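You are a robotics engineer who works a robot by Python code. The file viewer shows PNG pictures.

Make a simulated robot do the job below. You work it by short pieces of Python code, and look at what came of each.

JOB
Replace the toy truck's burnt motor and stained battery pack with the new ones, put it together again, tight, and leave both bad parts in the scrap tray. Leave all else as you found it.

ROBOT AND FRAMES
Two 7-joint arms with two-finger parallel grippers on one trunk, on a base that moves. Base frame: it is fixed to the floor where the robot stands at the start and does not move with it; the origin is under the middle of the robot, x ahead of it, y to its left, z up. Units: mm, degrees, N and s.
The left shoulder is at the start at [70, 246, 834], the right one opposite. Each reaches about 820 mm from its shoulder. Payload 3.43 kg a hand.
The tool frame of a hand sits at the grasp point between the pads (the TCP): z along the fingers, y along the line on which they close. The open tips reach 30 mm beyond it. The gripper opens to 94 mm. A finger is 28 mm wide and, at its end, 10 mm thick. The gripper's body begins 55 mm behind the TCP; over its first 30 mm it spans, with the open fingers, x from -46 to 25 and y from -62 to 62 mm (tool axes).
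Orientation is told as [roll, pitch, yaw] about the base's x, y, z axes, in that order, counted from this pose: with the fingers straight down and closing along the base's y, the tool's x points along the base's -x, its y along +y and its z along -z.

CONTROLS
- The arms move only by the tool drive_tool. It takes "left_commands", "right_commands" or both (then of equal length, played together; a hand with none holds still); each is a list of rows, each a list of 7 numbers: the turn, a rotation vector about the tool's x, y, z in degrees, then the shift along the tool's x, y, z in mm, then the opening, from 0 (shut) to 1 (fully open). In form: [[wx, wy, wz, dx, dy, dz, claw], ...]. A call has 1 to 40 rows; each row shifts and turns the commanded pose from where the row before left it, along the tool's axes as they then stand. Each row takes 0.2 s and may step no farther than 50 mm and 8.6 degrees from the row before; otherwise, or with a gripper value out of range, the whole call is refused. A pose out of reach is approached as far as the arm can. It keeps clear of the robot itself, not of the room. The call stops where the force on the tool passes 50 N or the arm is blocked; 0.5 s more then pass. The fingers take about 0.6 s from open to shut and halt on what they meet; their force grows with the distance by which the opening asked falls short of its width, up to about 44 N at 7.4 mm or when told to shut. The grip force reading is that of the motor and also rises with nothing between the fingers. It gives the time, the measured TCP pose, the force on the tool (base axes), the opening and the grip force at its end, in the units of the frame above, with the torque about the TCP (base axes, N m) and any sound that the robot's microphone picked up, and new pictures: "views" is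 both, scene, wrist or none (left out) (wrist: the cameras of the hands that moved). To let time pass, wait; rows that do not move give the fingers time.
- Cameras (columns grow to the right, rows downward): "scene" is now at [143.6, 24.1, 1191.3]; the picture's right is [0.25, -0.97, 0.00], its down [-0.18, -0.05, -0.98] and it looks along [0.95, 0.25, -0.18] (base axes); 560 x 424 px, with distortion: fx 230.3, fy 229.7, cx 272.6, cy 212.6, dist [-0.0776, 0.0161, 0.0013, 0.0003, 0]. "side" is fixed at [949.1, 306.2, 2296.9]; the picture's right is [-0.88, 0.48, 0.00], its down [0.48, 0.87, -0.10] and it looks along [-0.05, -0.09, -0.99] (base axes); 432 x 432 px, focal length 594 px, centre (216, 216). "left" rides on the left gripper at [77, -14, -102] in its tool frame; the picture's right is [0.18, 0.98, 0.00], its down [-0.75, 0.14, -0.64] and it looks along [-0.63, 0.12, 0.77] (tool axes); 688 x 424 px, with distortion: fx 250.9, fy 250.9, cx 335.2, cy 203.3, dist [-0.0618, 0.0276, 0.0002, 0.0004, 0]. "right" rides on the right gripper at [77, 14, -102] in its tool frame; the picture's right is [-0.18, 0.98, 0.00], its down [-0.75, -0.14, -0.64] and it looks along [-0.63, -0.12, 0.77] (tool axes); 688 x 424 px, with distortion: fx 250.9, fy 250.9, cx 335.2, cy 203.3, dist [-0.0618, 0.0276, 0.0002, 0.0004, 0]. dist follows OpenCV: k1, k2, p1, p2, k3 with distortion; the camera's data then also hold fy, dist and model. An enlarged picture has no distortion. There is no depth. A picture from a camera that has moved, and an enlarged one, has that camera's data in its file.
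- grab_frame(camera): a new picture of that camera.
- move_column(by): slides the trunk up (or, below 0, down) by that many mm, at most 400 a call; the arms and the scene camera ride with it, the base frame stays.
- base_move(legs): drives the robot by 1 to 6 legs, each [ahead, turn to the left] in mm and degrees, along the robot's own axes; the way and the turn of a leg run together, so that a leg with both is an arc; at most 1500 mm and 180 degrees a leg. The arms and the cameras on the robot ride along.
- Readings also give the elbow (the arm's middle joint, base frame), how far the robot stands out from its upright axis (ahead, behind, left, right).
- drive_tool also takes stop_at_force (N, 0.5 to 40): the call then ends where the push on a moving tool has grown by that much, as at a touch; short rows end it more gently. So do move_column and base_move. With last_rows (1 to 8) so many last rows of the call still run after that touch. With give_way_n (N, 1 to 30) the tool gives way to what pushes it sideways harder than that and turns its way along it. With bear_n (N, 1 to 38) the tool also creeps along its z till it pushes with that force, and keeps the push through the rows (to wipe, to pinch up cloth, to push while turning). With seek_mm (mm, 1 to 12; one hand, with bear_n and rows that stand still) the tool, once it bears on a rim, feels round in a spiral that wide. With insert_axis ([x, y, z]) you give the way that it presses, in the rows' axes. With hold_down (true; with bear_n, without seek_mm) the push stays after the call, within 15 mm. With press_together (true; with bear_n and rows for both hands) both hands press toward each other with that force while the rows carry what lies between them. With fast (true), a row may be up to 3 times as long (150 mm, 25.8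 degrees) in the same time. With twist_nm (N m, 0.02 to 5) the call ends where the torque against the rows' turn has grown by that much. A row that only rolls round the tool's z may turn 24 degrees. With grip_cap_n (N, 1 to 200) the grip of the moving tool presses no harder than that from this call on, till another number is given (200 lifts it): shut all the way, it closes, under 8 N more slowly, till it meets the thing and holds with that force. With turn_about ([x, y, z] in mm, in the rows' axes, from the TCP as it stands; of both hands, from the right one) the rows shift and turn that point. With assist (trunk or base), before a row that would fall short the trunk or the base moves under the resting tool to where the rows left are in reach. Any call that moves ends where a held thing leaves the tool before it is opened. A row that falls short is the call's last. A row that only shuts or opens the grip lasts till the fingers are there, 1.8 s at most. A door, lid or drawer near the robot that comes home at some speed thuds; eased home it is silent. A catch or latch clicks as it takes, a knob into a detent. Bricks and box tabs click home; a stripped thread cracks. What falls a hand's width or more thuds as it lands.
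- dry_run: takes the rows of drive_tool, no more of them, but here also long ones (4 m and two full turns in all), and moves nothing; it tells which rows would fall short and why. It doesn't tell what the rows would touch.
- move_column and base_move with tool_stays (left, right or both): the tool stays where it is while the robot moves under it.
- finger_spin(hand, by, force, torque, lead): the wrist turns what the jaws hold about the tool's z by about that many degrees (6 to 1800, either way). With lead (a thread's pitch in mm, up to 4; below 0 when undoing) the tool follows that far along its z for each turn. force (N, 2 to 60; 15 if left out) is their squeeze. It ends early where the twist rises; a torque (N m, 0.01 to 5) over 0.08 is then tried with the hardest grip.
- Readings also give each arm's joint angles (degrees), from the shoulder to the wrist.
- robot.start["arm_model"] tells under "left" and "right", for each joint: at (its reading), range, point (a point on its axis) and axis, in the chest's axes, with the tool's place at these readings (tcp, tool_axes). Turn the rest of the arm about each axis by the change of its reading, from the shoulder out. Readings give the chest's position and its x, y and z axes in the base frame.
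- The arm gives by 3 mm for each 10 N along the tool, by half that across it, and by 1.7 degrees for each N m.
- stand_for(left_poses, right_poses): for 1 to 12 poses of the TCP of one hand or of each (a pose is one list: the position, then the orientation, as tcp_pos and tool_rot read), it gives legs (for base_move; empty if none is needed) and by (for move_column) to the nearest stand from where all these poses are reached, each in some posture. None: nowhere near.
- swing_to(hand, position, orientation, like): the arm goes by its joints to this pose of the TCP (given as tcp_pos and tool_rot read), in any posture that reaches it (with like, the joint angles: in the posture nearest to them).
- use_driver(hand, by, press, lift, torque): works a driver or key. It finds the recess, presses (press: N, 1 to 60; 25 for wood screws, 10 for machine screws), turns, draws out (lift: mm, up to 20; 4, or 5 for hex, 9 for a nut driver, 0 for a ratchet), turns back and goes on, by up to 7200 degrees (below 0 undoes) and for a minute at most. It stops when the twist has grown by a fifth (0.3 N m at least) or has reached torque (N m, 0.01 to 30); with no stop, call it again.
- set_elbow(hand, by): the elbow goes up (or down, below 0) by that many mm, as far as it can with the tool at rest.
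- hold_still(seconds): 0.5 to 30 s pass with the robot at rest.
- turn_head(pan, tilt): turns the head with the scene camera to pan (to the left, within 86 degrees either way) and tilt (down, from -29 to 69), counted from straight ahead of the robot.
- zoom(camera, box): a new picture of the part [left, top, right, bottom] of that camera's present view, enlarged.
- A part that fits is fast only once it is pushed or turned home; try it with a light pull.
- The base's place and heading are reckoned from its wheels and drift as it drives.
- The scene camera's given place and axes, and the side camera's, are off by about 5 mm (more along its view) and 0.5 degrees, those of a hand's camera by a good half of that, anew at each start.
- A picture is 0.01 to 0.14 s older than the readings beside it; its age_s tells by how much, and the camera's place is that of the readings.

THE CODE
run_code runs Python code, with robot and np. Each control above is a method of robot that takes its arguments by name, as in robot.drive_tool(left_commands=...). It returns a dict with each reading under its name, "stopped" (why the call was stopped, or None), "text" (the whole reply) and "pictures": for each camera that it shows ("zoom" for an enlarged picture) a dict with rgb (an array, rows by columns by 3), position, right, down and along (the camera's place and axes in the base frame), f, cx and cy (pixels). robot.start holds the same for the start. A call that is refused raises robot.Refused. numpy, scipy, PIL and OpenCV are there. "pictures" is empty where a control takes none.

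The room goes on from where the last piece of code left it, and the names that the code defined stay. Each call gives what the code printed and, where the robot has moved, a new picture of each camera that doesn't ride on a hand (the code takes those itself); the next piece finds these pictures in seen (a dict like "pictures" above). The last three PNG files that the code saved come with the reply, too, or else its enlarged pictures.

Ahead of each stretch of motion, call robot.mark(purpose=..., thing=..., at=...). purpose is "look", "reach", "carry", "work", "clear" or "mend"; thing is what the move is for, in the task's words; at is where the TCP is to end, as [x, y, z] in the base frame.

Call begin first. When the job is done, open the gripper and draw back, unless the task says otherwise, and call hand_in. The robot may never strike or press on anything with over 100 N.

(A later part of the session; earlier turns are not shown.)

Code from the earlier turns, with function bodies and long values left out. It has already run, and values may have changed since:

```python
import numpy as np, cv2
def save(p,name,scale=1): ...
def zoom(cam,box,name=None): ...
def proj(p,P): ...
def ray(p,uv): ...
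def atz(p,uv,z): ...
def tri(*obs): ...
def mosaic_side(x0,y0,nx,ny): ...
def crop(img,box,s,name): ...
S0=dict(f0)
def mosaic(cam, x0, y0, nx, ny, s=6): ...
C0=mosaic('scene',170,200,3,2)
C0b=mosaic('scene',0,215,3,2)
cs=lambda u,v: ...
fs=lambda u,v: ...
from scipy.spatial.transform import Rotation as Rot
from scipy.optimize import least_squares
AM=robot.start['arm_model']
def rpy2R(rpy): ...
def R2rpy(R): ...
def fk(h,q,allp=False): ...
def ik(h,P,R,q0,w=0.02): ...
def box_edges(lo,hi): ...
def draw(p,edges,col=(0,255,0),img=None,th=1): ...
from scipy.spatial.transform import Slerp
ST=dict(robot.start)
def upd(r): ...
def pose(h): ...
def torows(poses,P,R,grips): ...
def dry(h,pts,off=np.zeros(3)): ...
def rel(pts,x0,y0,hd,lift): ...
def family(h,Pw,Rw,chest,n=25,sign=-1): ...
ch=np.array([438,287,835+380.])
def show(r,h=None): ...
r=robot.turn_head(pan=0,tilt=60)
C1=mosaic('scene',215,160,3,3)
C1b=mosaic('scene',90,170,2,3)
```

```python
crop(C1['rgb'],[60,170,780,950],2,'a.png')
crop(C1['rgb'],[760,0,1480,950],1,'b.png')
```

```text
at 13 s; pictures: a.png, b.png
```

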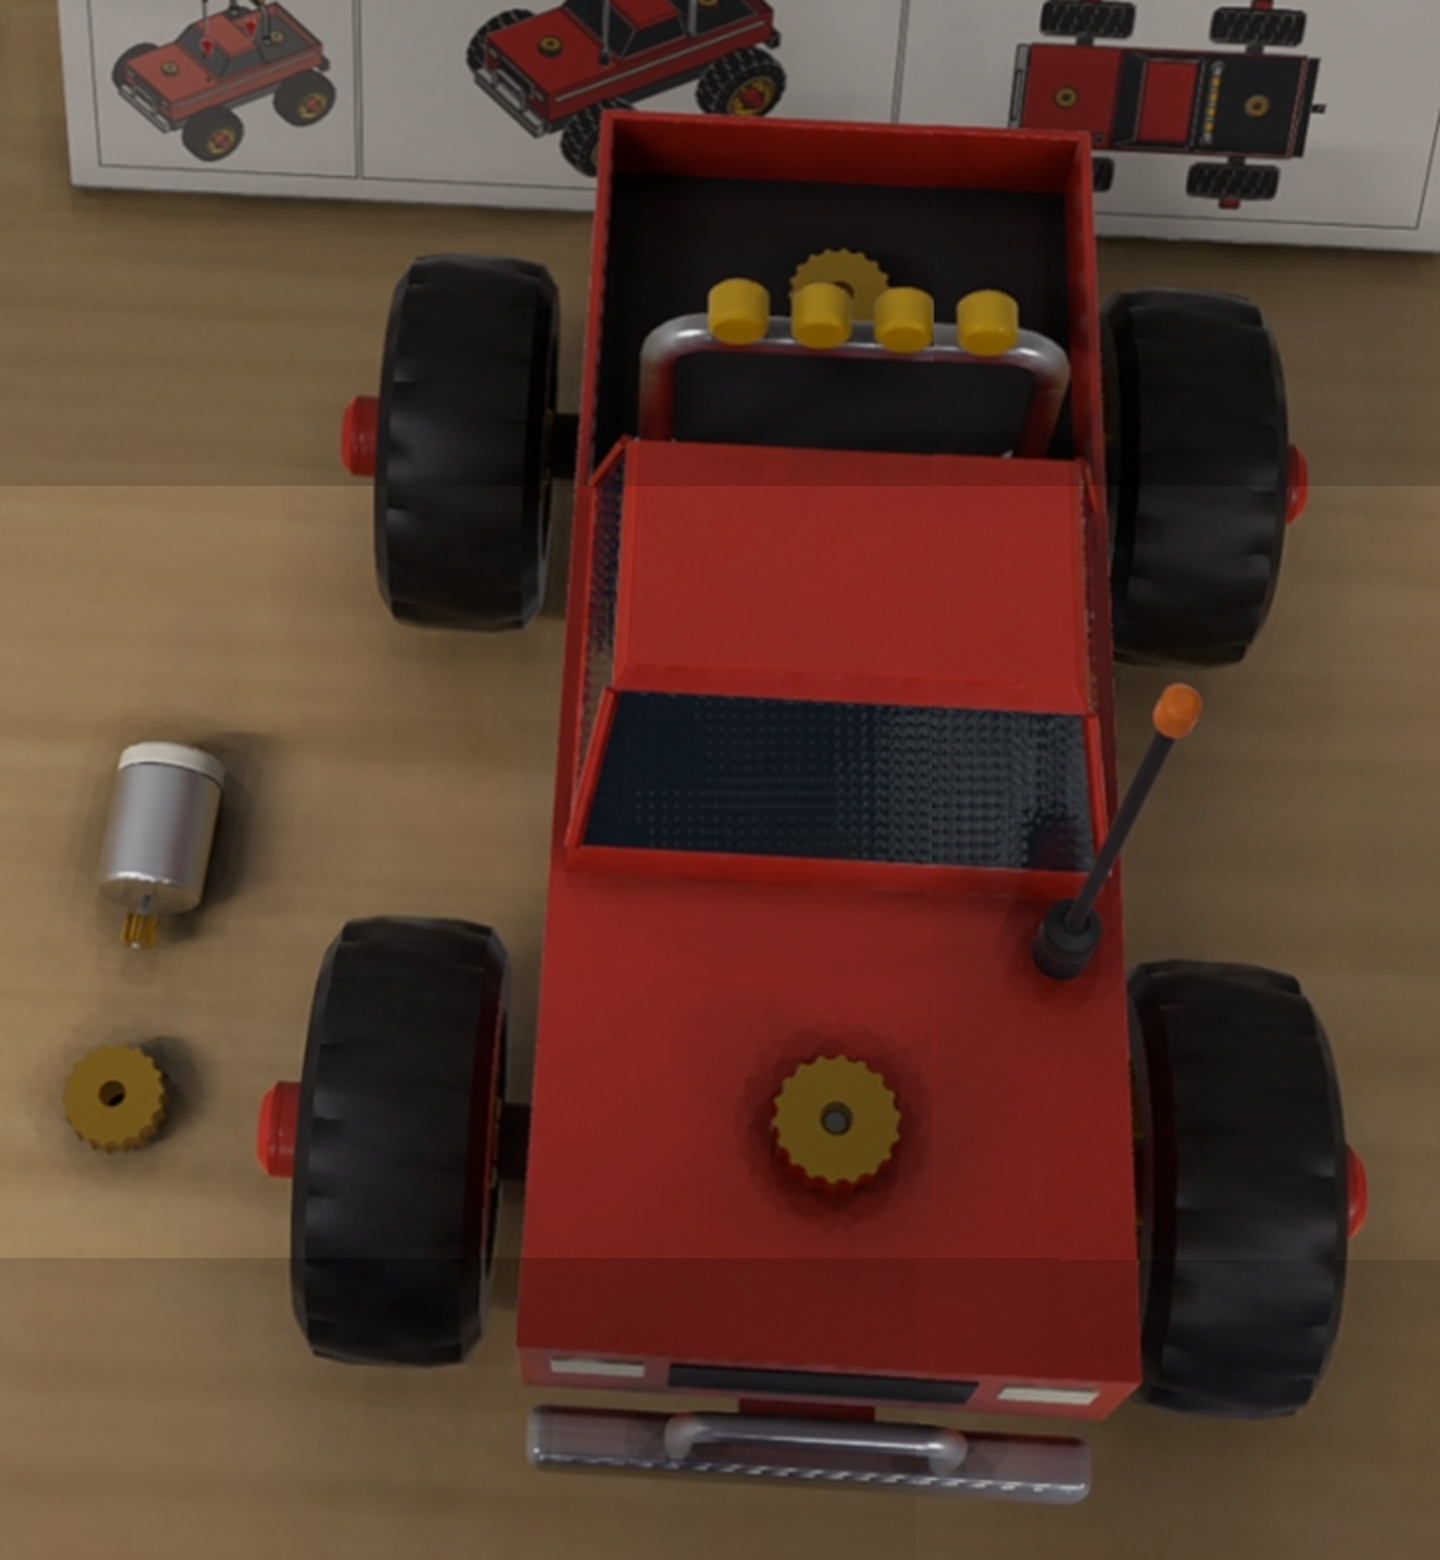

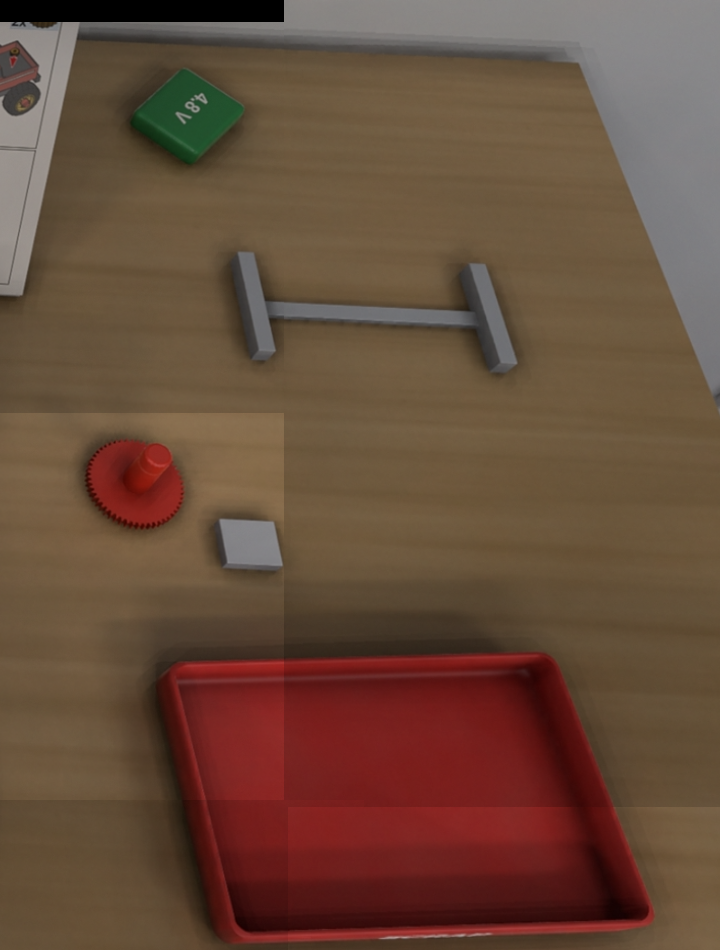

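```python
c1=lambda u,v:((u+.5)/2-.5+60,(v+.5)/2-.5+170)
c1r=lambda u,v:(u+760,v)
CAM={'S0':S0,'C0':C0,'C0b':C0b,'C1':C1,'C1b':C1b}
GRP={'S0':'S','C0':'C0','C0b':'C0','C1':'C1','C1b':'C1'}
OBS={
'nutF':{'S0':cs(1208,550),'C0':(461,367),'C1':c1(836,1118)},
'nutR':{'S0':cs(514,896),'C1':c1(840,291)},
'ant':{'S0':cs(1042,382),'C0':(587,94),'C1':c1(1181,702)},
'antbase':{'S0':cs(994,457),'C0':(588,338),'C1':c1(1074,926)},
'hoodFR':{'S0':cs(1244,289),'C0':(556,455),'C1':c1(1141,1381)},
'hoodFL':{'S0':cs(1449,684),'C0':(297,418),'C1':c1(517,1345)},
'bedRR':{'S0':cs(269,764),'C0':(716,251),'C1':c1(1090,131)},
'bedRL':{'S0':cs(469,1170),'C1':c1(602,111)},
'floorRR':{'S0':cs(288,777),'C1':c1(1063,194)},
'floorRL':{'S0':cs(474,1153),'C1':c1(611,174)},
'spare':{'S0':cs(1316,1179),'C0':(196,548),'C1':c1(112,1093),'C1b':(858,606),'C0b':(1140,411)},
'gear':{'S0':cs(217,149),'C0':(1002,480),'C1':c1r(158,456)},
'lamp1':{'S0':cs(638,703),'C0':(620,190),'C1':c1(987,322)},
'lamp4':{'S0':cs(730,889),'C0':(530,185),'C1':c1(738,311)},
'batt':{'S0':fs(350,780),'C0':(1110,360),'C1':c1r(190,108)},
'block':{'S0':fs(836,574),'C0':(1108,579),'C1':c1r(250,542)},
'matFR':{'S0':fs(1637,1308),'C0b':(896,480),'C1b':(646,786)},
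'matFL':{'S0':fs(1893,1802),'C0b':(526,402),'C1b':(72,749)},
'matBR':{'S0':fs(932,1662),'C0b':(1268,219),'C1b':(794,98)},
'pin1':{'S0':fs(1081,1767),'C0b':(1158,218),'C1b':(648,144)},
'pin2':{'S0':fs(1154,1917),'C0b':(1077,208),'C1b':(517,137)},
'rail1':{'S0':fs(1261,1510),'C0b':(1136,296),'C1b':(726,355)},
'rail2':{'S0':fs(1163,1557),'C0b':(1180,267),'C1b':(745,268)},
'motorback':{'S0':cs(1040,1296),'C1':c1(172,750)},
'pinion':{'S0':cs(1202,1235),'C1':c1(137,942)},
}
def corr(p,x):
    q=dict(p); Rc=Rot.from_rotvec(np.radians(x[3:6])).as_matrix()
    q['position']=p['position']+x[:3]
    for k in['right','down','along']: q[k]=Rc@p[k]
    return q
def ba(obs,groups,prior):
    names=list(obs); gs=list(prior)
    X0=np.array([tri(*[(CAM[c],uv) for c,uv in obs[n].items()])[0] for n in names])
    def f(v):
        cx={g:v[6*i:6*i+6] for i,g in enumerate(gs)}; X=v[6*len(gs):].reshape(-1,3)
        cams={c:corr(CAM[c],cx[groups[c]]) for c in groups}
        res=[(proj(cams[c],X[i])[0]-uv)/1.0 for i,n in enumerate(names) for c,uv in obs[n].items()]
        return np.r_[np.concatenate(res),np.concatenate([cx[g]/np.repeat(prior[g],3) for g in gs])]
    s=least_squares(f,np.r_[np.zeros(6*len(gs)),X0.ravel()],loss='soft_l1')
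    return {g:s.x[6*i:6*i+6] for i,g in enumerate(gs)},dict(zip(names,s.x[6*len(gs):].reshape(-1,3))),s
cx,PT,s=ba(OBS,GRP,{'S':(7,.7),'C0':(7,.7),'C1':(4,.4)})
print(cx,np.sqrt(np.mean(s.fun**2)))
for k,v in PT.items(): print(k,v)
print(np.linalg.norm((PT['ant']-PT['nutF'])[:2]),np.linalg.norm((PT['antbase']-PT['nutF'])[:2]))
```

```text
{'S': array([ 3.1, -0.2, -6.5, -0. , -0.1, -0.3]), 'C0': array([-3.9, -1.9, -2.5,  0.1, -0.3, -0.3]), 'C1': array([ 0.2,  0.7,  2.8, -0. , -0.1,  0.2])} 0.6041259041796874
nutF [694.  242.4 947. ]
nutR [903.9 232.2 922.8]
ant [ 733.1  191.9 1071.6]
antbase [733.  192.1 951.4]
hoodFR [646.6 182.7 932.4]
hoodFL [652.2 305.7 933.2]
bedRR [945.5 168.5 932.6]
bedRL [950.9 291.9 932.6]
floorRR [942.4 172.  908.9]
floorRL [947.5 288.5 909. ]
spare [733.  414.1 810.3]
gear [870.4  -9.6 835.1]
lamp1 [853.6 207.5 993.4]
lamp4 [856.3 261.6 992.4]
batt [1132.   -91.4  811.6]
block [834.2 -64.6 803.2]
matFR [643.4 516.2 801.1]
matFL [657.4 814.3 802.5]
matBR [1080.2  495.4  801.4]
pin1 [1035.3  582.6  810.6]
pin2 [1039.3  670.3  811.2]
rail1 [882.  509.8 810.3]
rail2 [941.5 506.2 810.1]
motorback [822.1 404.1 819. ]
pinion [771.1 411.4 813.5]
63.82483565281634 63.602354496499856
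at 13 s; pictures: none, as the robot has not moved
```

```python
def chest(): return np.array(ST['chest position']),np.array(ST['chest axes']).T
def ikw(h,P,R,q0,w=0.02):
    c,A=chest(); return ik(h,A.T@(np.array(P,float)-c),A.T@R,np.array(q0,float),w)
def fkw(h,q):
    c,A=chest(); P,R,pts=fk(h,q,True); return c+A@P,A@R,c+pts@A.T
q0=np.array(ST['left_joint angles'])
q1,e=ikw('left',[715,275,1130],rpy2R([0,0,-20]),[90,10,85,120,-60,-130,125])
print(q1,e)
for t in np.linspace(0,1,9):
    P,R,pts=fkw('left',q0+(q1-q0)*t); print(P,R[:,2],pts[3],pts[5])
for el in [1150,1200,1250,1300]:
    pass
f=family('left',[715,275,1130],rpy2R([0,0,-20]),chest()[0],n=14);print(f)
```

```text
[  98.6   18.4  102.8  123.6  -32.6 -121.5  128.8] 0.003982249413083556
[ 861.8  697.1 1478.4] [ 0.  0. -1.] [ 607.3  576.3 1484.5] [ 860.9  697.  1668.4]
[ 908.2  648.3 1372. ] [-0.3 -0.  -1. ] [ 646.9  576.5 1465.8] [ 962.8  648.5 1554. ]
[ 920.2  589.  1272.8] [-0.5  0.1 -0.9] [ 681.5  576.3 1442.7] [1017.1  572.2 1435.4]
[ 904.   526.5 1191.1] [-0.6  0.2 -0.7] [ 710.7  576.4 1416.6] [1021.6  481.  1333.2]
[ 869.7  465.7 1132. ] [-0.6  0.4 -0.7] [ 734.7  577.4 1388.3] [ 984.3  390.5 1263.7]
[ 827.2  409.1 1097. ] [-0.5  0.5 -0.7] [ 753.8  579.9 1358.7] [ 919.8  315.9 1234.3]
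[ 784.2  357.3 1085.5] [-0.3  0.5 -0.8] [ 768.3  584.1 1328.1] [ 845.2  268.8 1242.2]
[ 745.7  311.5 1096.8] [-0.2  0.3 -0.9] [ 778.4  590.5 1296.7] [ 774.2  255.4 1276.1]
[ 715.  275. 1130.] [ 0. -0. -1.] [ 784.1  599.  1264.6] [ 715.   275.1 1320. ]
[[  77.6   11.3  117.   123.9  -16.2 -159.8  160.9  791.3  563.9 1166.8]
 [ 103.8   19.7   99.2  123.9  -33.2 -115.2  124.2  779.2  603.  1287.5]
 [ 136.4   18.3   75.8  123.9  -26.5  -83.1   96.6  707.1  596.7 1416.2]
 [ 141.8   16.8   72.1  123.9  -23.5  -78.6   91.5  689.5  589.8 1434.3]
 [ 168.     3.9   55.7  123.9    1.8  -62.6   60.9  582.7  528.4 1496.2]
 [ 168.     3.9   55.7  123.9    1.8  -62.6   60.9  582.7  528.4 1496.2]
 [ 168.     3.9   55.7  123.9    1.8  -62.6   60.9  582.7  528.4 1496.2]]
at 13 s; pictures: none, as the robot has not moved
```

```python
q1,e=ikw('left',[708,272,1110],rpy2R([0,0,-20]),[92,15,100,123,-40,-122,128]);print(q1)
robot.mark(purpose='reach',thing='front body nut',at=[694,242,966])
r=show(robot.swing_to(hand='left',position=[708,272,1110],orientation=[0,0,-20],like=[float(v) for v in q1]),'left')
print(r['left_elbow'],r['chest position'])
def hm(h,x0,y0,nx,ny,s=6):
    q=mosaic(h,x0,y0,nx,ny,s); q['tcp'],q['R']=pose(h); q['hand']=h; return q
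p=robot.grab_frame(camera='left')['pictures']['left']; save(p,'a.png',1.5)
print(proj(p,[PT['nutF'],PT['ant'],PT['hoodFR'],PT['hoodFL']]))
```

```text
[  95.1   17.4  101.9  125.3  -36.4 -121.4  130.6]
stopped=None; time=16.8; Ltcp_pos=[708.4, 270.9, 1108.9]; Ltool_rot=[0.0, 0.1, -19.9]; Lforce=[0.2, 0.1, -0.3]; Ltorque=[-0.02, -0.05, -0.01]; Lgripper_width=93.8; Lgripper_force=0.2; Ljoint angles=[95.3, 17.4, 101.5, 125.4, -36.8, -120.6, 130.4]
[790.1, 593.9, 1247.9] [437.1, 287.1, 1216.8]
[[303.3  87.4]
 [232.1 203.5]
 [232.8  43.5]
 [361.3  24.9]]
at 17 s; pictures: scene, side, a.png
```

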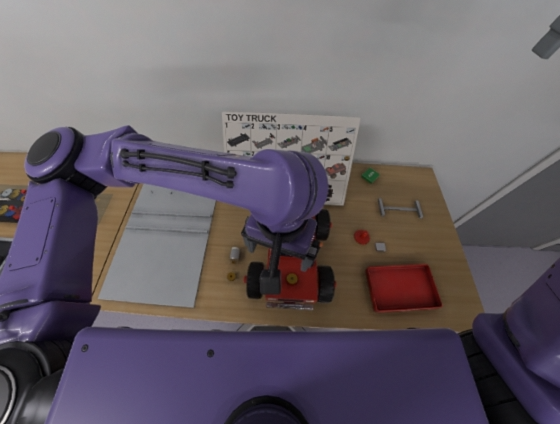

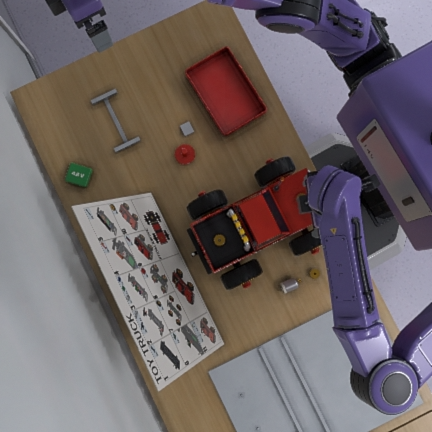

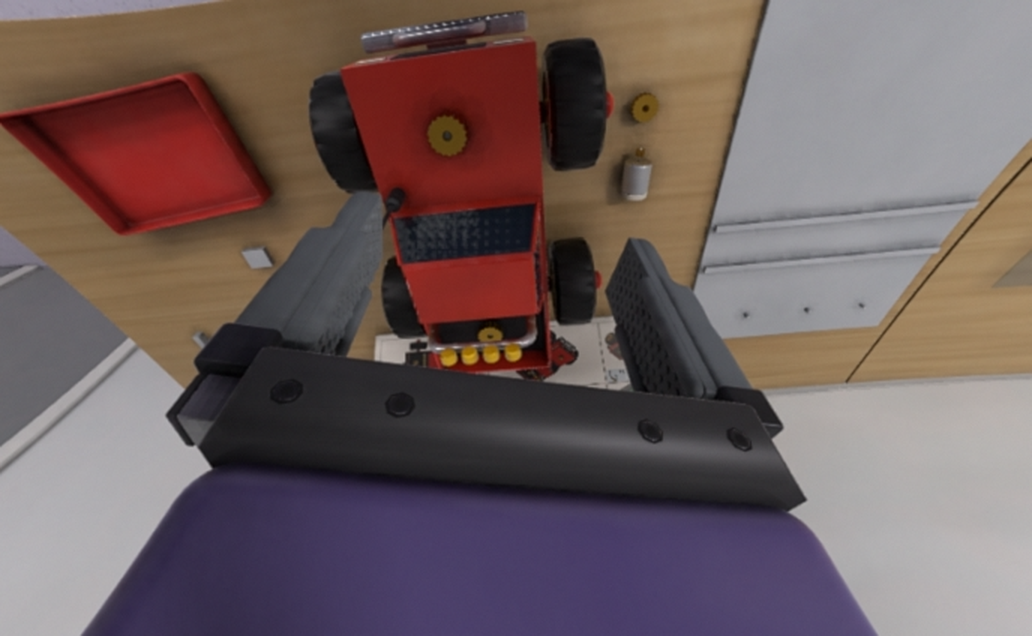

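```python
G2=mosaic('scene',235,195,1,2)
P,R=pose('left')
E=box_edges([-25,-50,-72],[25,50,-55])+box_edges([67,-24,-112],[87,-4,-92])
save(np.hstack([G2['rgb'],draw(G2,[(P+R@a,P+R@b) for a,b in E])]),'a.png',1.5)
L1=hm('left',200,5,3,4)
print(L1['rgb'].shape)
def overlay(p,pts,img=None,col=(0,255,0)):
    img=p['rgb'].copy() if img is None else img
    for k,v in pts.items():
        u=proj(p,v)[0]
        if 0<=u[0]<img.shape[1] and 0<=u[1]<img.shape[0] and (np.array(v)-p['position'])@p['along']>0:
            cv2.drawMarker(img,(int(round(u[0])),int(round(u[1]))),col,cv2.MARKER_CROSS,9,1)
    return img
crop(overlay(L1,PT),[100,0,1700,1600],1,'b.png')
```

```text
(1522, 1889, 3)
at 17 s; pictures: a.png, b.png
```

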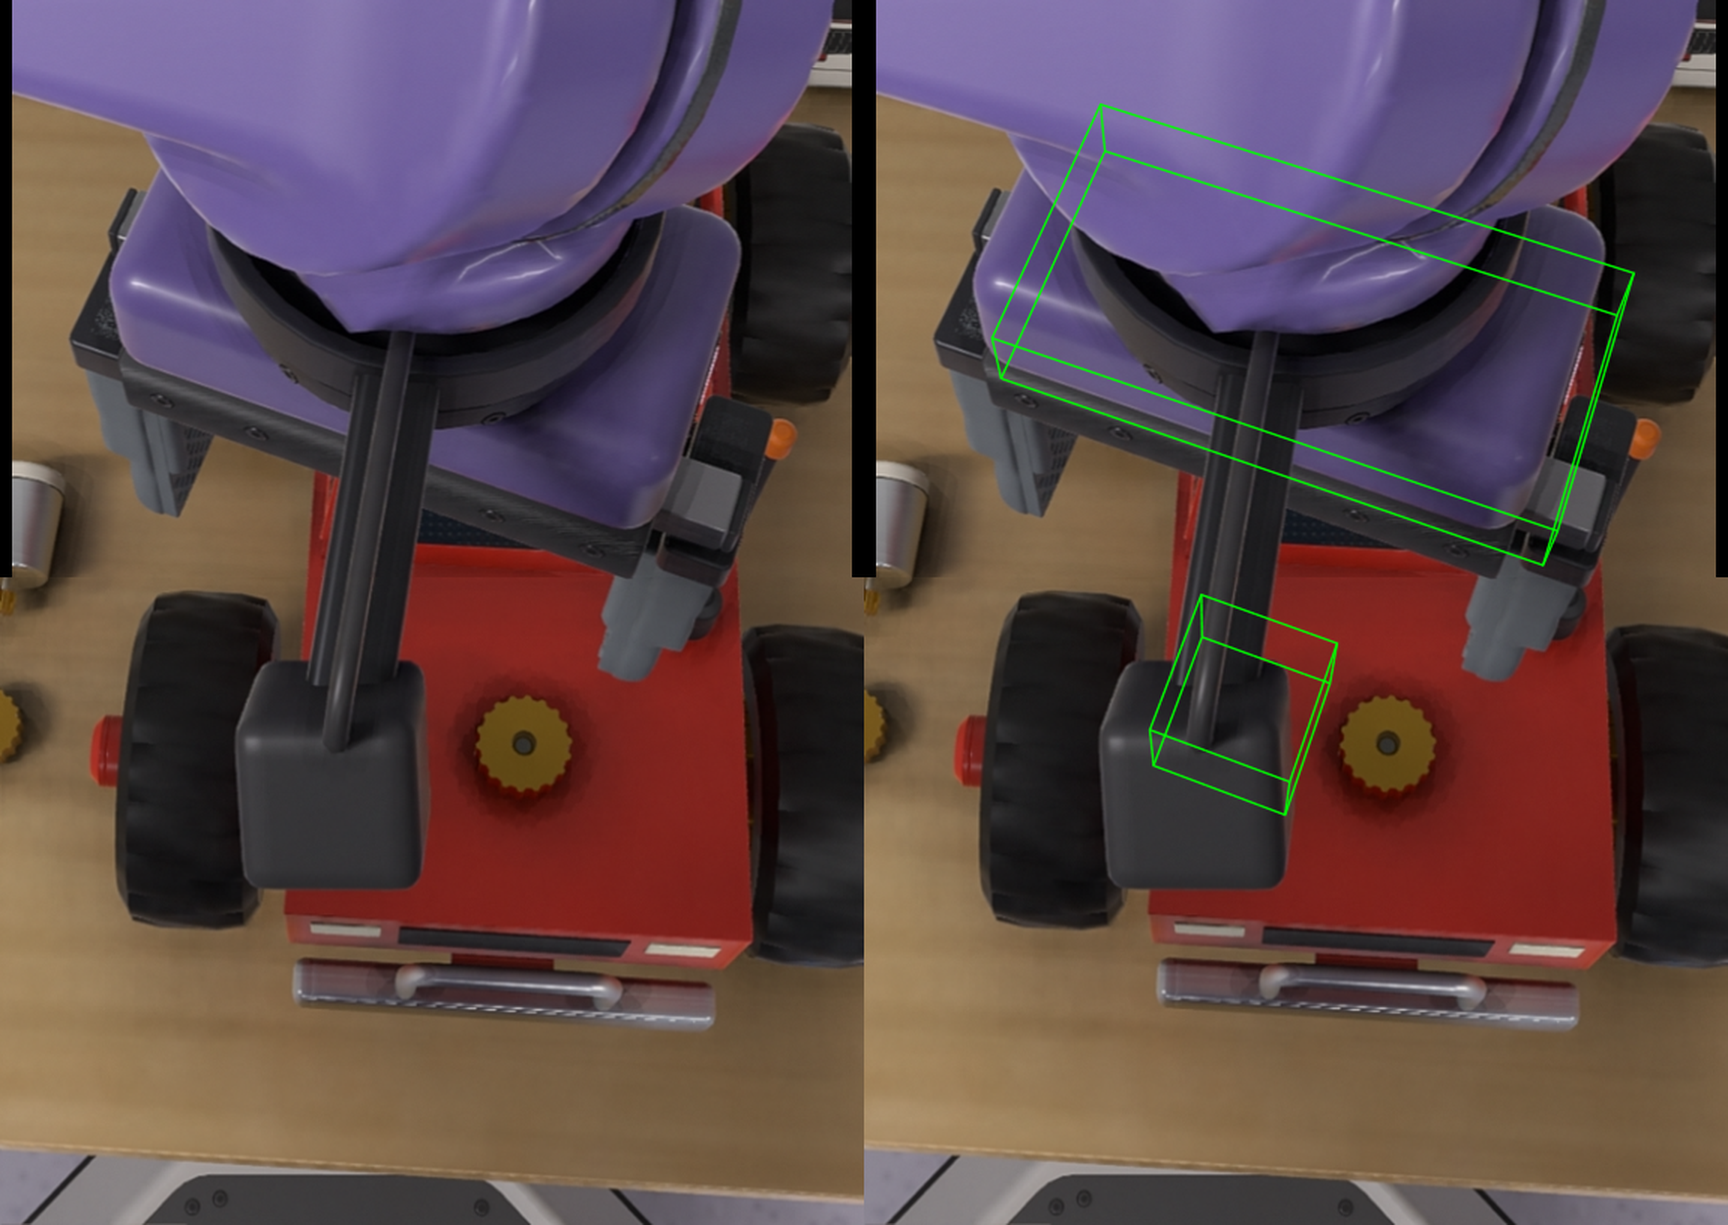

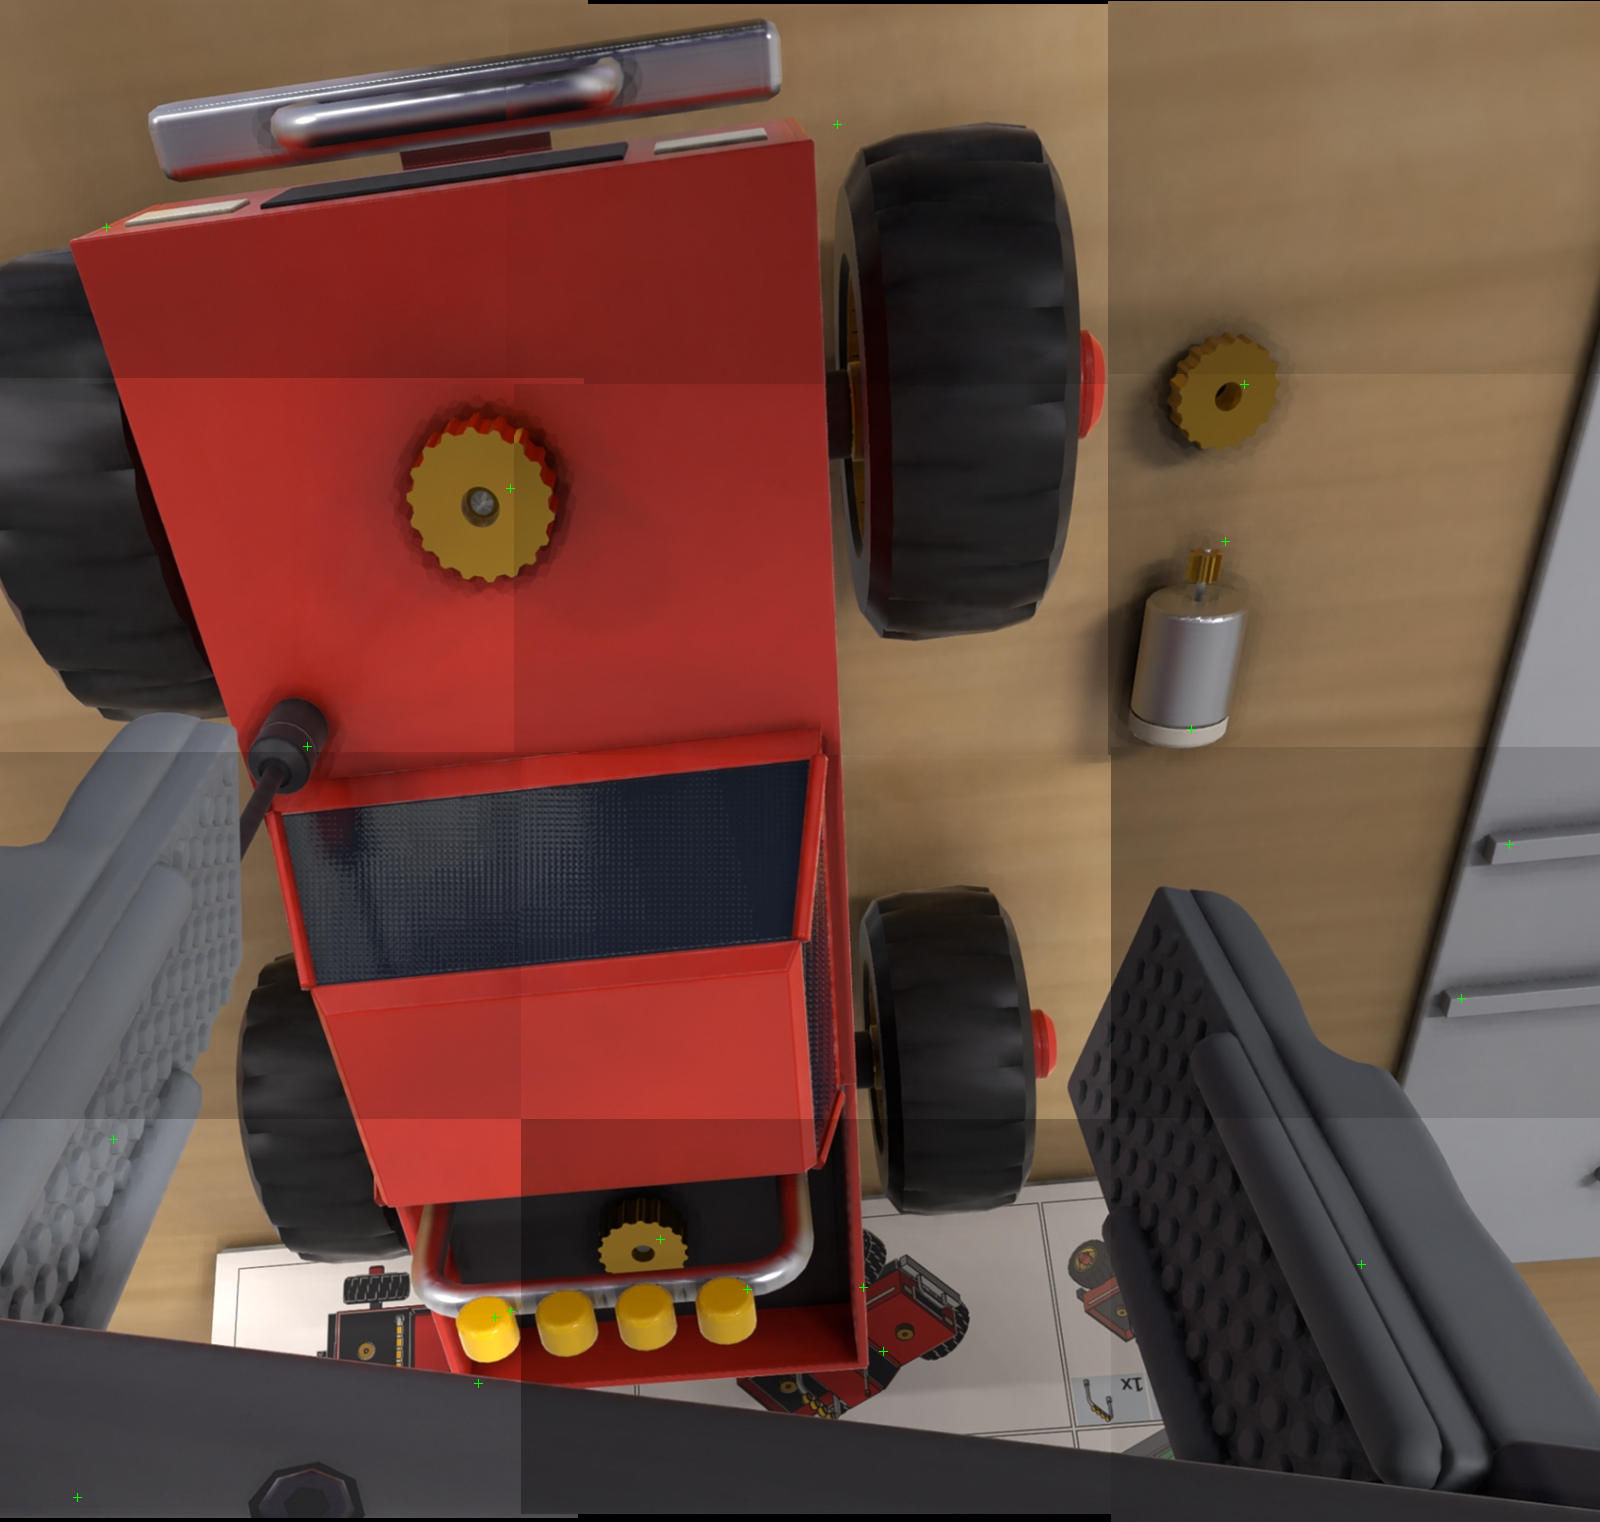

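```python
GR={'left':1.0,'right':1.0}
def asR(o):
    o=np.array(o,float)
    if o.ndim==0: return rpy2R([0,0,float(o)])
    return o if o.ndim==2 else rpy2R(o)
def plan(h,wps,v=45,w=8.2,blend=25,start=None,ease=True,nmin=1):
    """wps: list of (pos, orientation[, opening_mm[, v]]) -> poses, grips"""
    P,R=pose(h) if start is None else start
    nodes=[(P,R,GR[h],v)]
    for wp in wps:
        g=nodes[-1][2] if len(wp)<3 or wp[2] is None else min(1,max(0,wp[2]/94))
        nodes.append((np.array(wp[0],float),nodes[-1][1] if wp[1] is None else asR(wp[1]),g,wp[3] if len(wp)>3 else v))
    n=len(nodes)-1
    sl=Slerp(np.arange(n+1),Rot.from_matrix([a[1] for a in nodes]))
    PP=np.array([a[0] for a in nodes]); L=np.linalg.norm(np.diff(PP,axis=0),axis=1)
    s=np.linspace(0,n,n*200+1)
    pos=np.stack([np.interp(s,np.arange(n+1),PP[:,k]) for k in range(3)],1)
    for i in range(1,n):
        if L[i-1]<1e-6 or L[i]<1e-6: continue
        a=min(.5,blend/L[i-1]); b=min(.5,blend/L[i])
        m=(s>=i-a)&(s<=i+b); t=((s[m]-(i-a))/(a+b))[:,None]
        A=PP[i]+(PP[i-1]-PP[i])*a; B=PP[i]+(PP[i+1]-PP[i])*b
        pos[m]=(1-t)**2*A+2*t*(1-t)*PP[i]+t*t*B
    rots=sl(s); seg=np.minimum((s[:-1]+1e-9).astype(int),n-1)
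    vv=np.array([a[3] for a in nodes[1:]])[seg]
    c=np.maximum(np.linalg.norm(np.diff(pos,axis=0),axis=1)/vv,np.degrees((rots[:-1].inv()*rots[1:]).magnitude())/w)+1e-9
    T=np.r_[0,np.cumsum(c)]; tot=T[-1]
    N=max(nmin,int(np.ceil(tot+(1.0 if ease and tot>1 else 0)-1e-3)))
    st=np.ones(N)
    if ease and N>=3: st[0]=.55; st[-1]=.45
    tt=np.cumsum(st)/st.sum()*tot
    ss=np.clip(np.interp(tt,T,s),0,n); ss[-1]=n
    poses=[(np.array([np.interp(x,s,pos[:,k]) for k in range(3)]),sl(x).as_matrix()) for x in ss]
    grips=[float(np.interp(x,np.arange(n+1),[a[2] for a in nodes])) for x in ss]
    return poses,grips
def mkrows(h,wps,**kw):
    poses,grips=plan(h,wps,**kw); P,R=kw.get('start') or pose(h)
    return torows(poses,P,R,grips)
def go(h,wps,opts={},quiet=False,tail=0,**kw):
    rows=mkrows(h,wps,**kw); rows+=[[0.]*6+[rows[-1][6]]]*tail
    r=robot.drive_tool(**{h+'_commands':rows},**opts); GR[h]=rows[-1][6]
    return upd(r) if quiet else show(r,h)
def chk(h,wps,**kw):
    return robot.dry_run(**{h+'_commands':mkrows(h,wps,**kw)})['text']
l1=lambda u,v:(u+100,v)
CAM['L1']=L1;GRP['L1']='L'
for k,uv in {'nutF':(480,506),'nutR':(643,1252),'hoodFR':(72,242),'hoodFL':(813,140),'spare':(1229,396),'antbase':(275,771),'lamp1':(488,1327),'lamp4':(727,1309),'bedRL':(868,1366),'rail1':(1494,851),'rail2':(1449,1004)}.items(): OBS[k]['L1']=l1(*uv)
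r=go('left',[([695,238,1030],-100,44)])
print(r['text'])
L2=hm('left',230,50,2,3)
save(overlay(L2,PT),'a.png')
```

```text
stopped=None; time=19.8; Ltcp_pos=[694.1, 239.5, 1031.0]; Ltool_rot=[0.1, 0.0, -100.2]; Lforce=[0.1, 0.6, -0.8]; Ltorque=[-0.02, 0.01, -0.02]; Lgripper_width=44.1; Lgripper_force=0.0; Ljoint angles=[69.4, 8.2, 102.5, 123.5, -49.2, -139.3, 63.9]
  extra {"left joints allow a turn about the tool's z of": [250.0, -200.0]}
time: 19.8
left_tcp_pos: [694.1, 239.5, 1031.0]
left_tool_rot: [0.1, 0.0, -100.2]
left_force: [0.1, 0.6, -0.8]
left_torque: [-0.02, 0.01, -0.02]
left_gripper_width: 44.1
left_gripper_force: 0.0
left_joint angles: [69.4, 8.2, 102.5, 123.5, -49.2, -139.3, 63.9]
left_elbow: [779.4, 548.9, 1120.9]
right_tcp_pos: [929.9, -171.9, 1381.9]
right_tool_rot: [0.0, 0.1, 0.3]
right_force: [0.8, 0.3, -0.5]
right_torque: [0.01, 0.03, -0.01]
right_gripper_width: 93.8
right_gripper_force: 0.1
right_joint angles: [152.8, 6.0, -37.3, 49.7, 60.4, -131.9, 15.2]
right_elbow: [658.1, -7.1, 1459.8]
left joints allow a turn about the tool's z of: [250.0, -200.0]
trunk travel left (down, up): [-795.0, 45.0]
robot x, y, heading: [436.4, 288.5, 0.4]
stands out: [541.0, 272.0, 330.0, 524.0]
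chest position: [438.1, 286.9, 1215.2]
chest axes: [[1.0, 0.0052, -0.0001], [-0.0052, 1.0, 0.0001], [0.0001, -0.0001, 1.0]]
head pan, tilt: [0.0, 60.0]
at 20 s; pictures: scene, side, a.png
```

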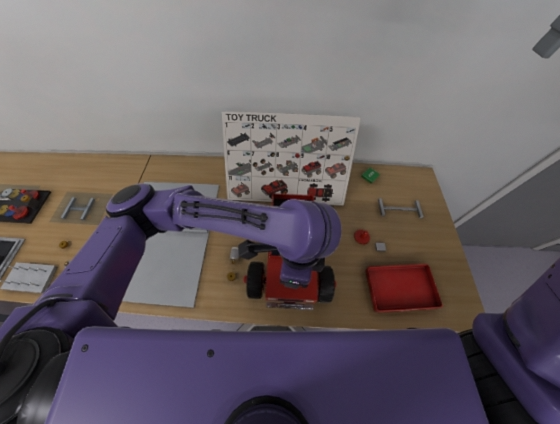

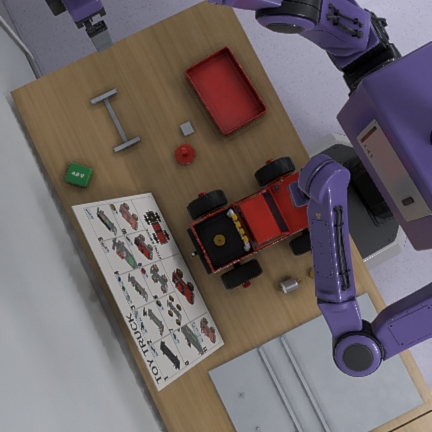

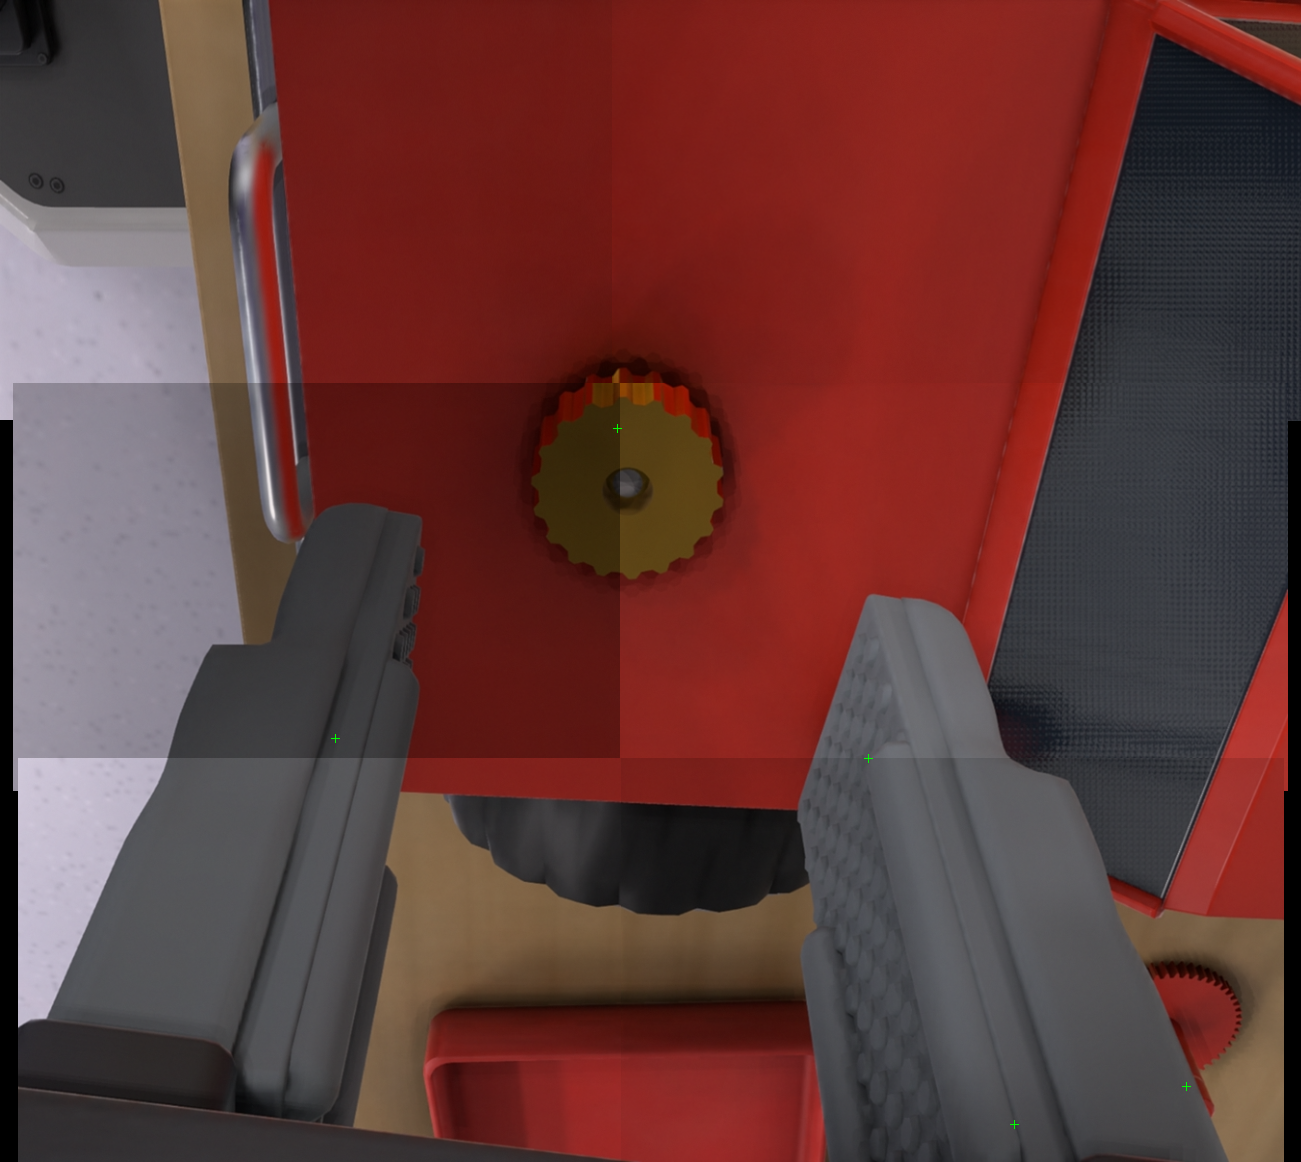

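```python
CMD={'left':(np.array([694.6,239.1,1031.1]),rpy2R([0,0,-100.1]))}
L2w=hm('left',110,0,3,2,s=3)
print(L2w['rgb'].shape)
save(overlay(L2w,PT)[:, :1900],'a.png')
```

```text
Traceback (most recent call last):
  File "code19", line 3, in <module>
    L2w=hm('left',110,0,3,2,s=3)
  File "code16", line 7, in hm
    q=mosaic(h,x0,y0,nx,ny,s); q['tcp'],q['R']=pose(h); q['hand']=h; return q
  File "code4", line 11, in mosaic
    ps.append(zoom(cam,[x0+w*i*0.92,y0+h*j*0.92,x0+w*i*0.92+w,y0+h*j*0.92+h]))
              ~~~~^^^^^^^^^^^^^^^^^^^^^^^^^^^^^^^^^^^^^^^^^^^^^^^^^^^^^^^^^^^
  File "code1", line 13, in zoom
    r=robot.zoom(camera=cam,box=box)
Refused: 761.3066666666667 is not a number from 0 to 688
at 20 s; pictures: 153_zoom.png, 154_zoom.png
```

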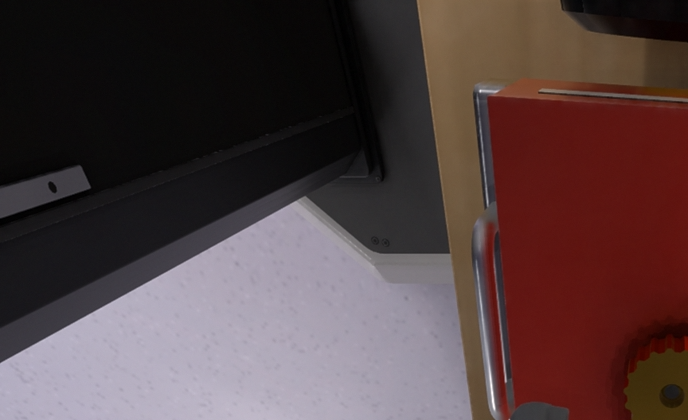

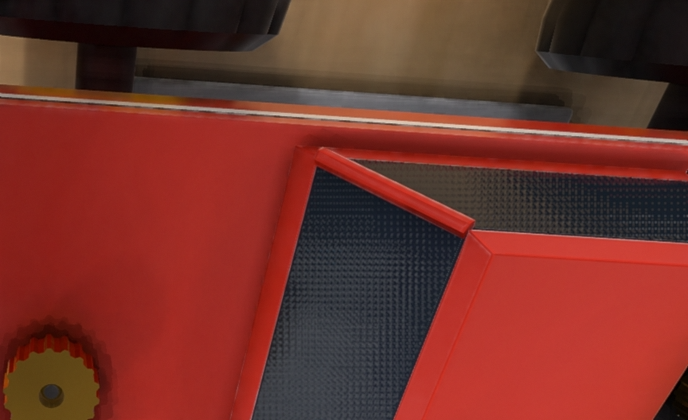

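```python
L2w=hm('left',240,0,2,2,s=3)
print(L2w['rgb'].shape)
save(overlay(L2w,PT),'a.png')
```

```text
(796, 1291, 3)
at 20 s; pictures: a.png
```

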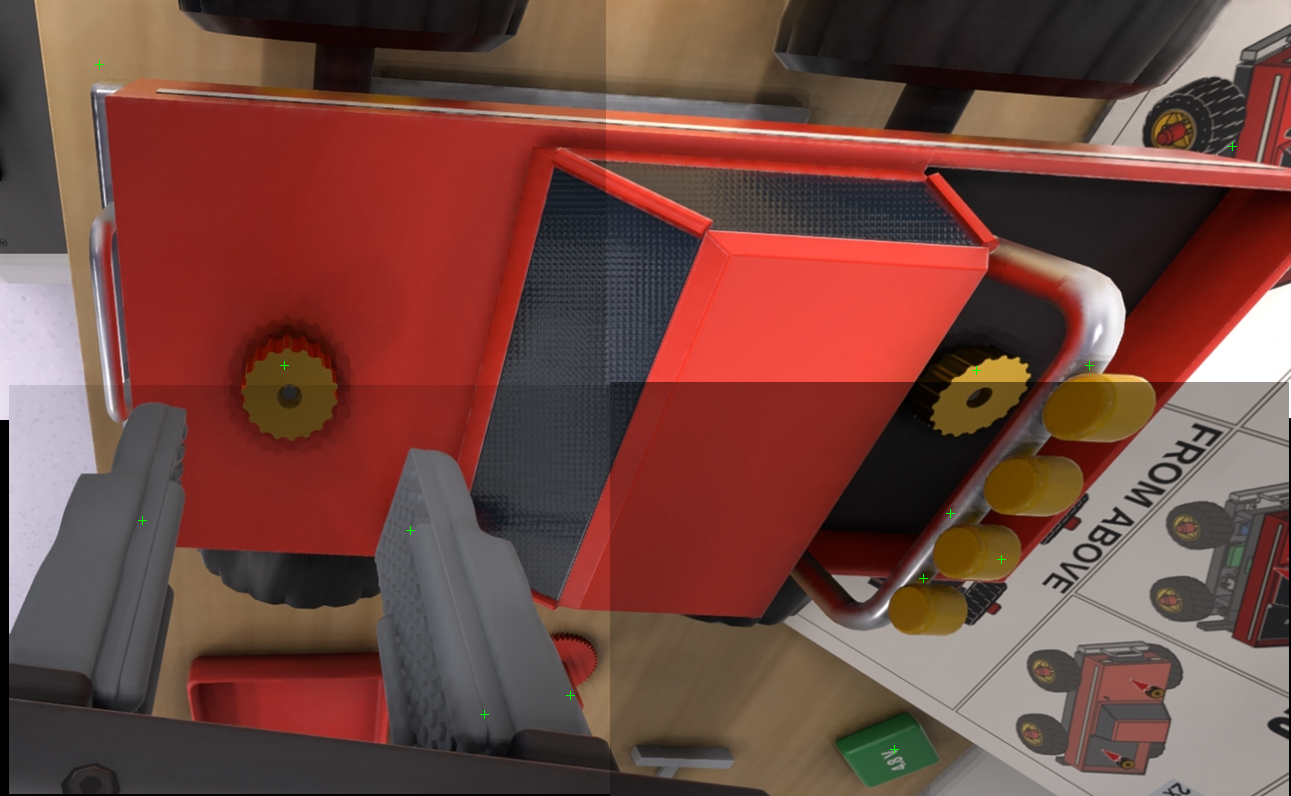

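```python
CAM['L2']=L2;GRP['L2']='L';CAM['L2w']=L2w;GRP['L2w']='L'
OBS['nutF']['L2']=(628,489)
for k,uv in {'nutR':(979.5,397),'hoodFL':(106,97),'lamp1':(927,609),'lamp4':(1099,407),'batt':(890,757),'floorRL':(1228,189)}.items(): OBS[k]['L2w']=uv
OBS['roofFL']={'L1':l1(788,971),'L2w':(729,254),'C1':c1(628,663),'S0':cs(1019,835)}
OBS['roofRL']={'L1':l1(808,1171),'L2w':(986,269),'C1':c1(640,441)}
FING={'L':[('L1',l1(237,727),-93.8/2),('L1',l1(1160,888),93.8/2),('L2',(421,516),-44.1/2),('L2',(869,597),44.1/2)]}
def corrT(p,x,d=np.zeros(6)):
    # mount correction x (tool axes), pose correction d (base axes)
    q=dict(p); R=p['R']; Rc=Rot.from_rotvec(np.radians(R@x[3:6]+d[3:6])).as_matrix()
    q['position']=p['position']+R@x[:3]+d[:3]
    for k in['right','down','along']: q[k]=Rc@p[k]
    return q
def ba(obs,prior,x0=None):
    names=[n for n in obs if len(obs[n])>1]; gs=list(prior)
    used=sorted({c for n in names for c in obs[n]})
    poses=sorted({tuple(CAM[c]['tcp']) for c in used if 'tcp' in CAM[c]})
    fh=[g for g in FING if g in gs]
    X0=np.array([tri(*[(CAM[c],uv) for c,uv in obs[n].items()])[0] for n in names])
    ng,npz=len(gs),len(poses)
    def f(v):
        cx={g:v[6*i:6*i+6] for i,g in enumerate(gs)}; D=v[6*ng:6*(ng+npz)].reshape(-1,6); F=v[6*(ng+npz):6*(ng+npz)+3]; X=v[6*(ng+npz)+3:].reshape(-1,3)
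        cams={c:(corrT(CAM[c],cx[GRP[c]],D[poses.index(tuple(CAM[c]['tcp']))]) if 'tcp' in CAM[c] else corr(CAM[c],cx[GRP[c]])) for c in used}
        res=[(proj(cams[c],X[i])[0]-uv)/(1.5 if 'tcp' in CAM[c] else 1) for i,n in enumerate(names) for c,uv in obs[n].items()]
        for g in fh:
            for c,uv,y in FING[g]:
                p=CAM[c]; res.append((proj(corrT(p,cx[g]),p['tcp']+p['R']@np.array([F[0],y+np.sign(y)*F[1],F[2]]))[0]-uv)/2.5)
        return np.r_[np.concatenate(res),np.concatenate([cx[g]/np.repeat(prior[g],3) for g in gs]),(D/np.repeat([.3,.08],3)).ravel(),(F-[13,0.3,29.3])/[1,1,.7]]
    s=least_squares(f,np.r_[np.zeros(6*(ng+npz)),13,0,29,X0.ravel()],loss='soft_l1')
    print('finger',s.x[6*(ng+npz):6*(ng+npz)+3],'rms',np.sqrt(np.mean(s.fun**2)).round(2))
    return {g:s.x[6*i:6*i+6] for i,g in enumerate(gs)},dict(zip(names,s.x[6*(ng+npz)+3:].reshape(-1,3))),s
PRI={'S':(8,.8),'C0':(8,.8),'C1':(4,.5),'L':(2,.3)}
CX,PT,s=ba(OBS,PRI)
np.set_printoptions(precision=2)
print(CX)
np.set_printoptions(precision=1)
for k,v in PT.items(): print(k,v)
```

```text
finger [13.5  0.6 29.2] rms 0.91
{'S': array([ 6.53, -4.93, -9.72, -0.12,  0.11, -0.48]), 'C0': array([ 0.17, -4.23,  3.87,  0.02, -0.06, -0.48]), 'C1': array([ 3.74, -3.73,  5.03, -0.15,  0.06,  0.05]), 'L': array([ 0.28, -1.25,  1.92, -0.09, -0.17,  0.03])}
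nutF [694.7 236.6 951.9]
nutR [903.5 226.1 927.1]
ant [ 733.9  186.6 1075.7]
antbase [733.5 186.4 956.6]
hoodFR [647.4 177.7 937.5]
hoodFL [653.4 300.  938.1]
bedRR [944.7 162.4 936.6]
bedRL [950.4 285.2 937.5]
floorRR [941.5 165.8 913.1]
floorRL [946.8 281.1 912.6]
spare [733.8 407.2 815.3]
gear [869.2 -14.7 840.2]
lamp1 [853.6 201.6 997. ]
lamp4 [856.4 255.5 996.8]
batt [1129.1  -97.1  815.6]
block [832.9 -69.4 808.7]
matFR [644.8 509.  806.3]
matFL [659.6 805.5 807. ]
matBR [1079.3  487.   804.9]
pin1 [1034.9  574.   814. ]
pin2 [1039.2  661.2  814.4]
rail1 [882.1 501.9 814.1]
rail2 [941.3 498.3 813.9]
motorback [822.2 397.  823.6]
pinion [771.6 404.4 818.2]
roofFL [781.4 278.9 978.9]
roofRL [833.2 276.7 979.9]
at 20 s; pictures: none, as the robot has not moved
```

```python
def SZ(box):
    p=zoom('side',box); return corr(p,CX['S'])
def CZ(box):
    p=zoom('scene',box); return corr(p,CX['C1'])
a=SZ([45,0,117,72]); b=SZ([275,160,347,232]); c=CZ([262,232,355,302])
P,R=pose('left')
E=box_edges([-25,-46,-72],[25,46,-55])
ims=[cv2.resize(a['rgb'],(700,700)),cv2.resize(draw(b,[(P+R@x,P+R@y) for x,y in E]),(700,700))]
save(np.hstack(ims),'a.png')
save(draw(c,[(P+R@x,P+R@y) for x,y in E]),'b.png',2)
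```

```text
at 20 s; pictures: a.png, b.png
```

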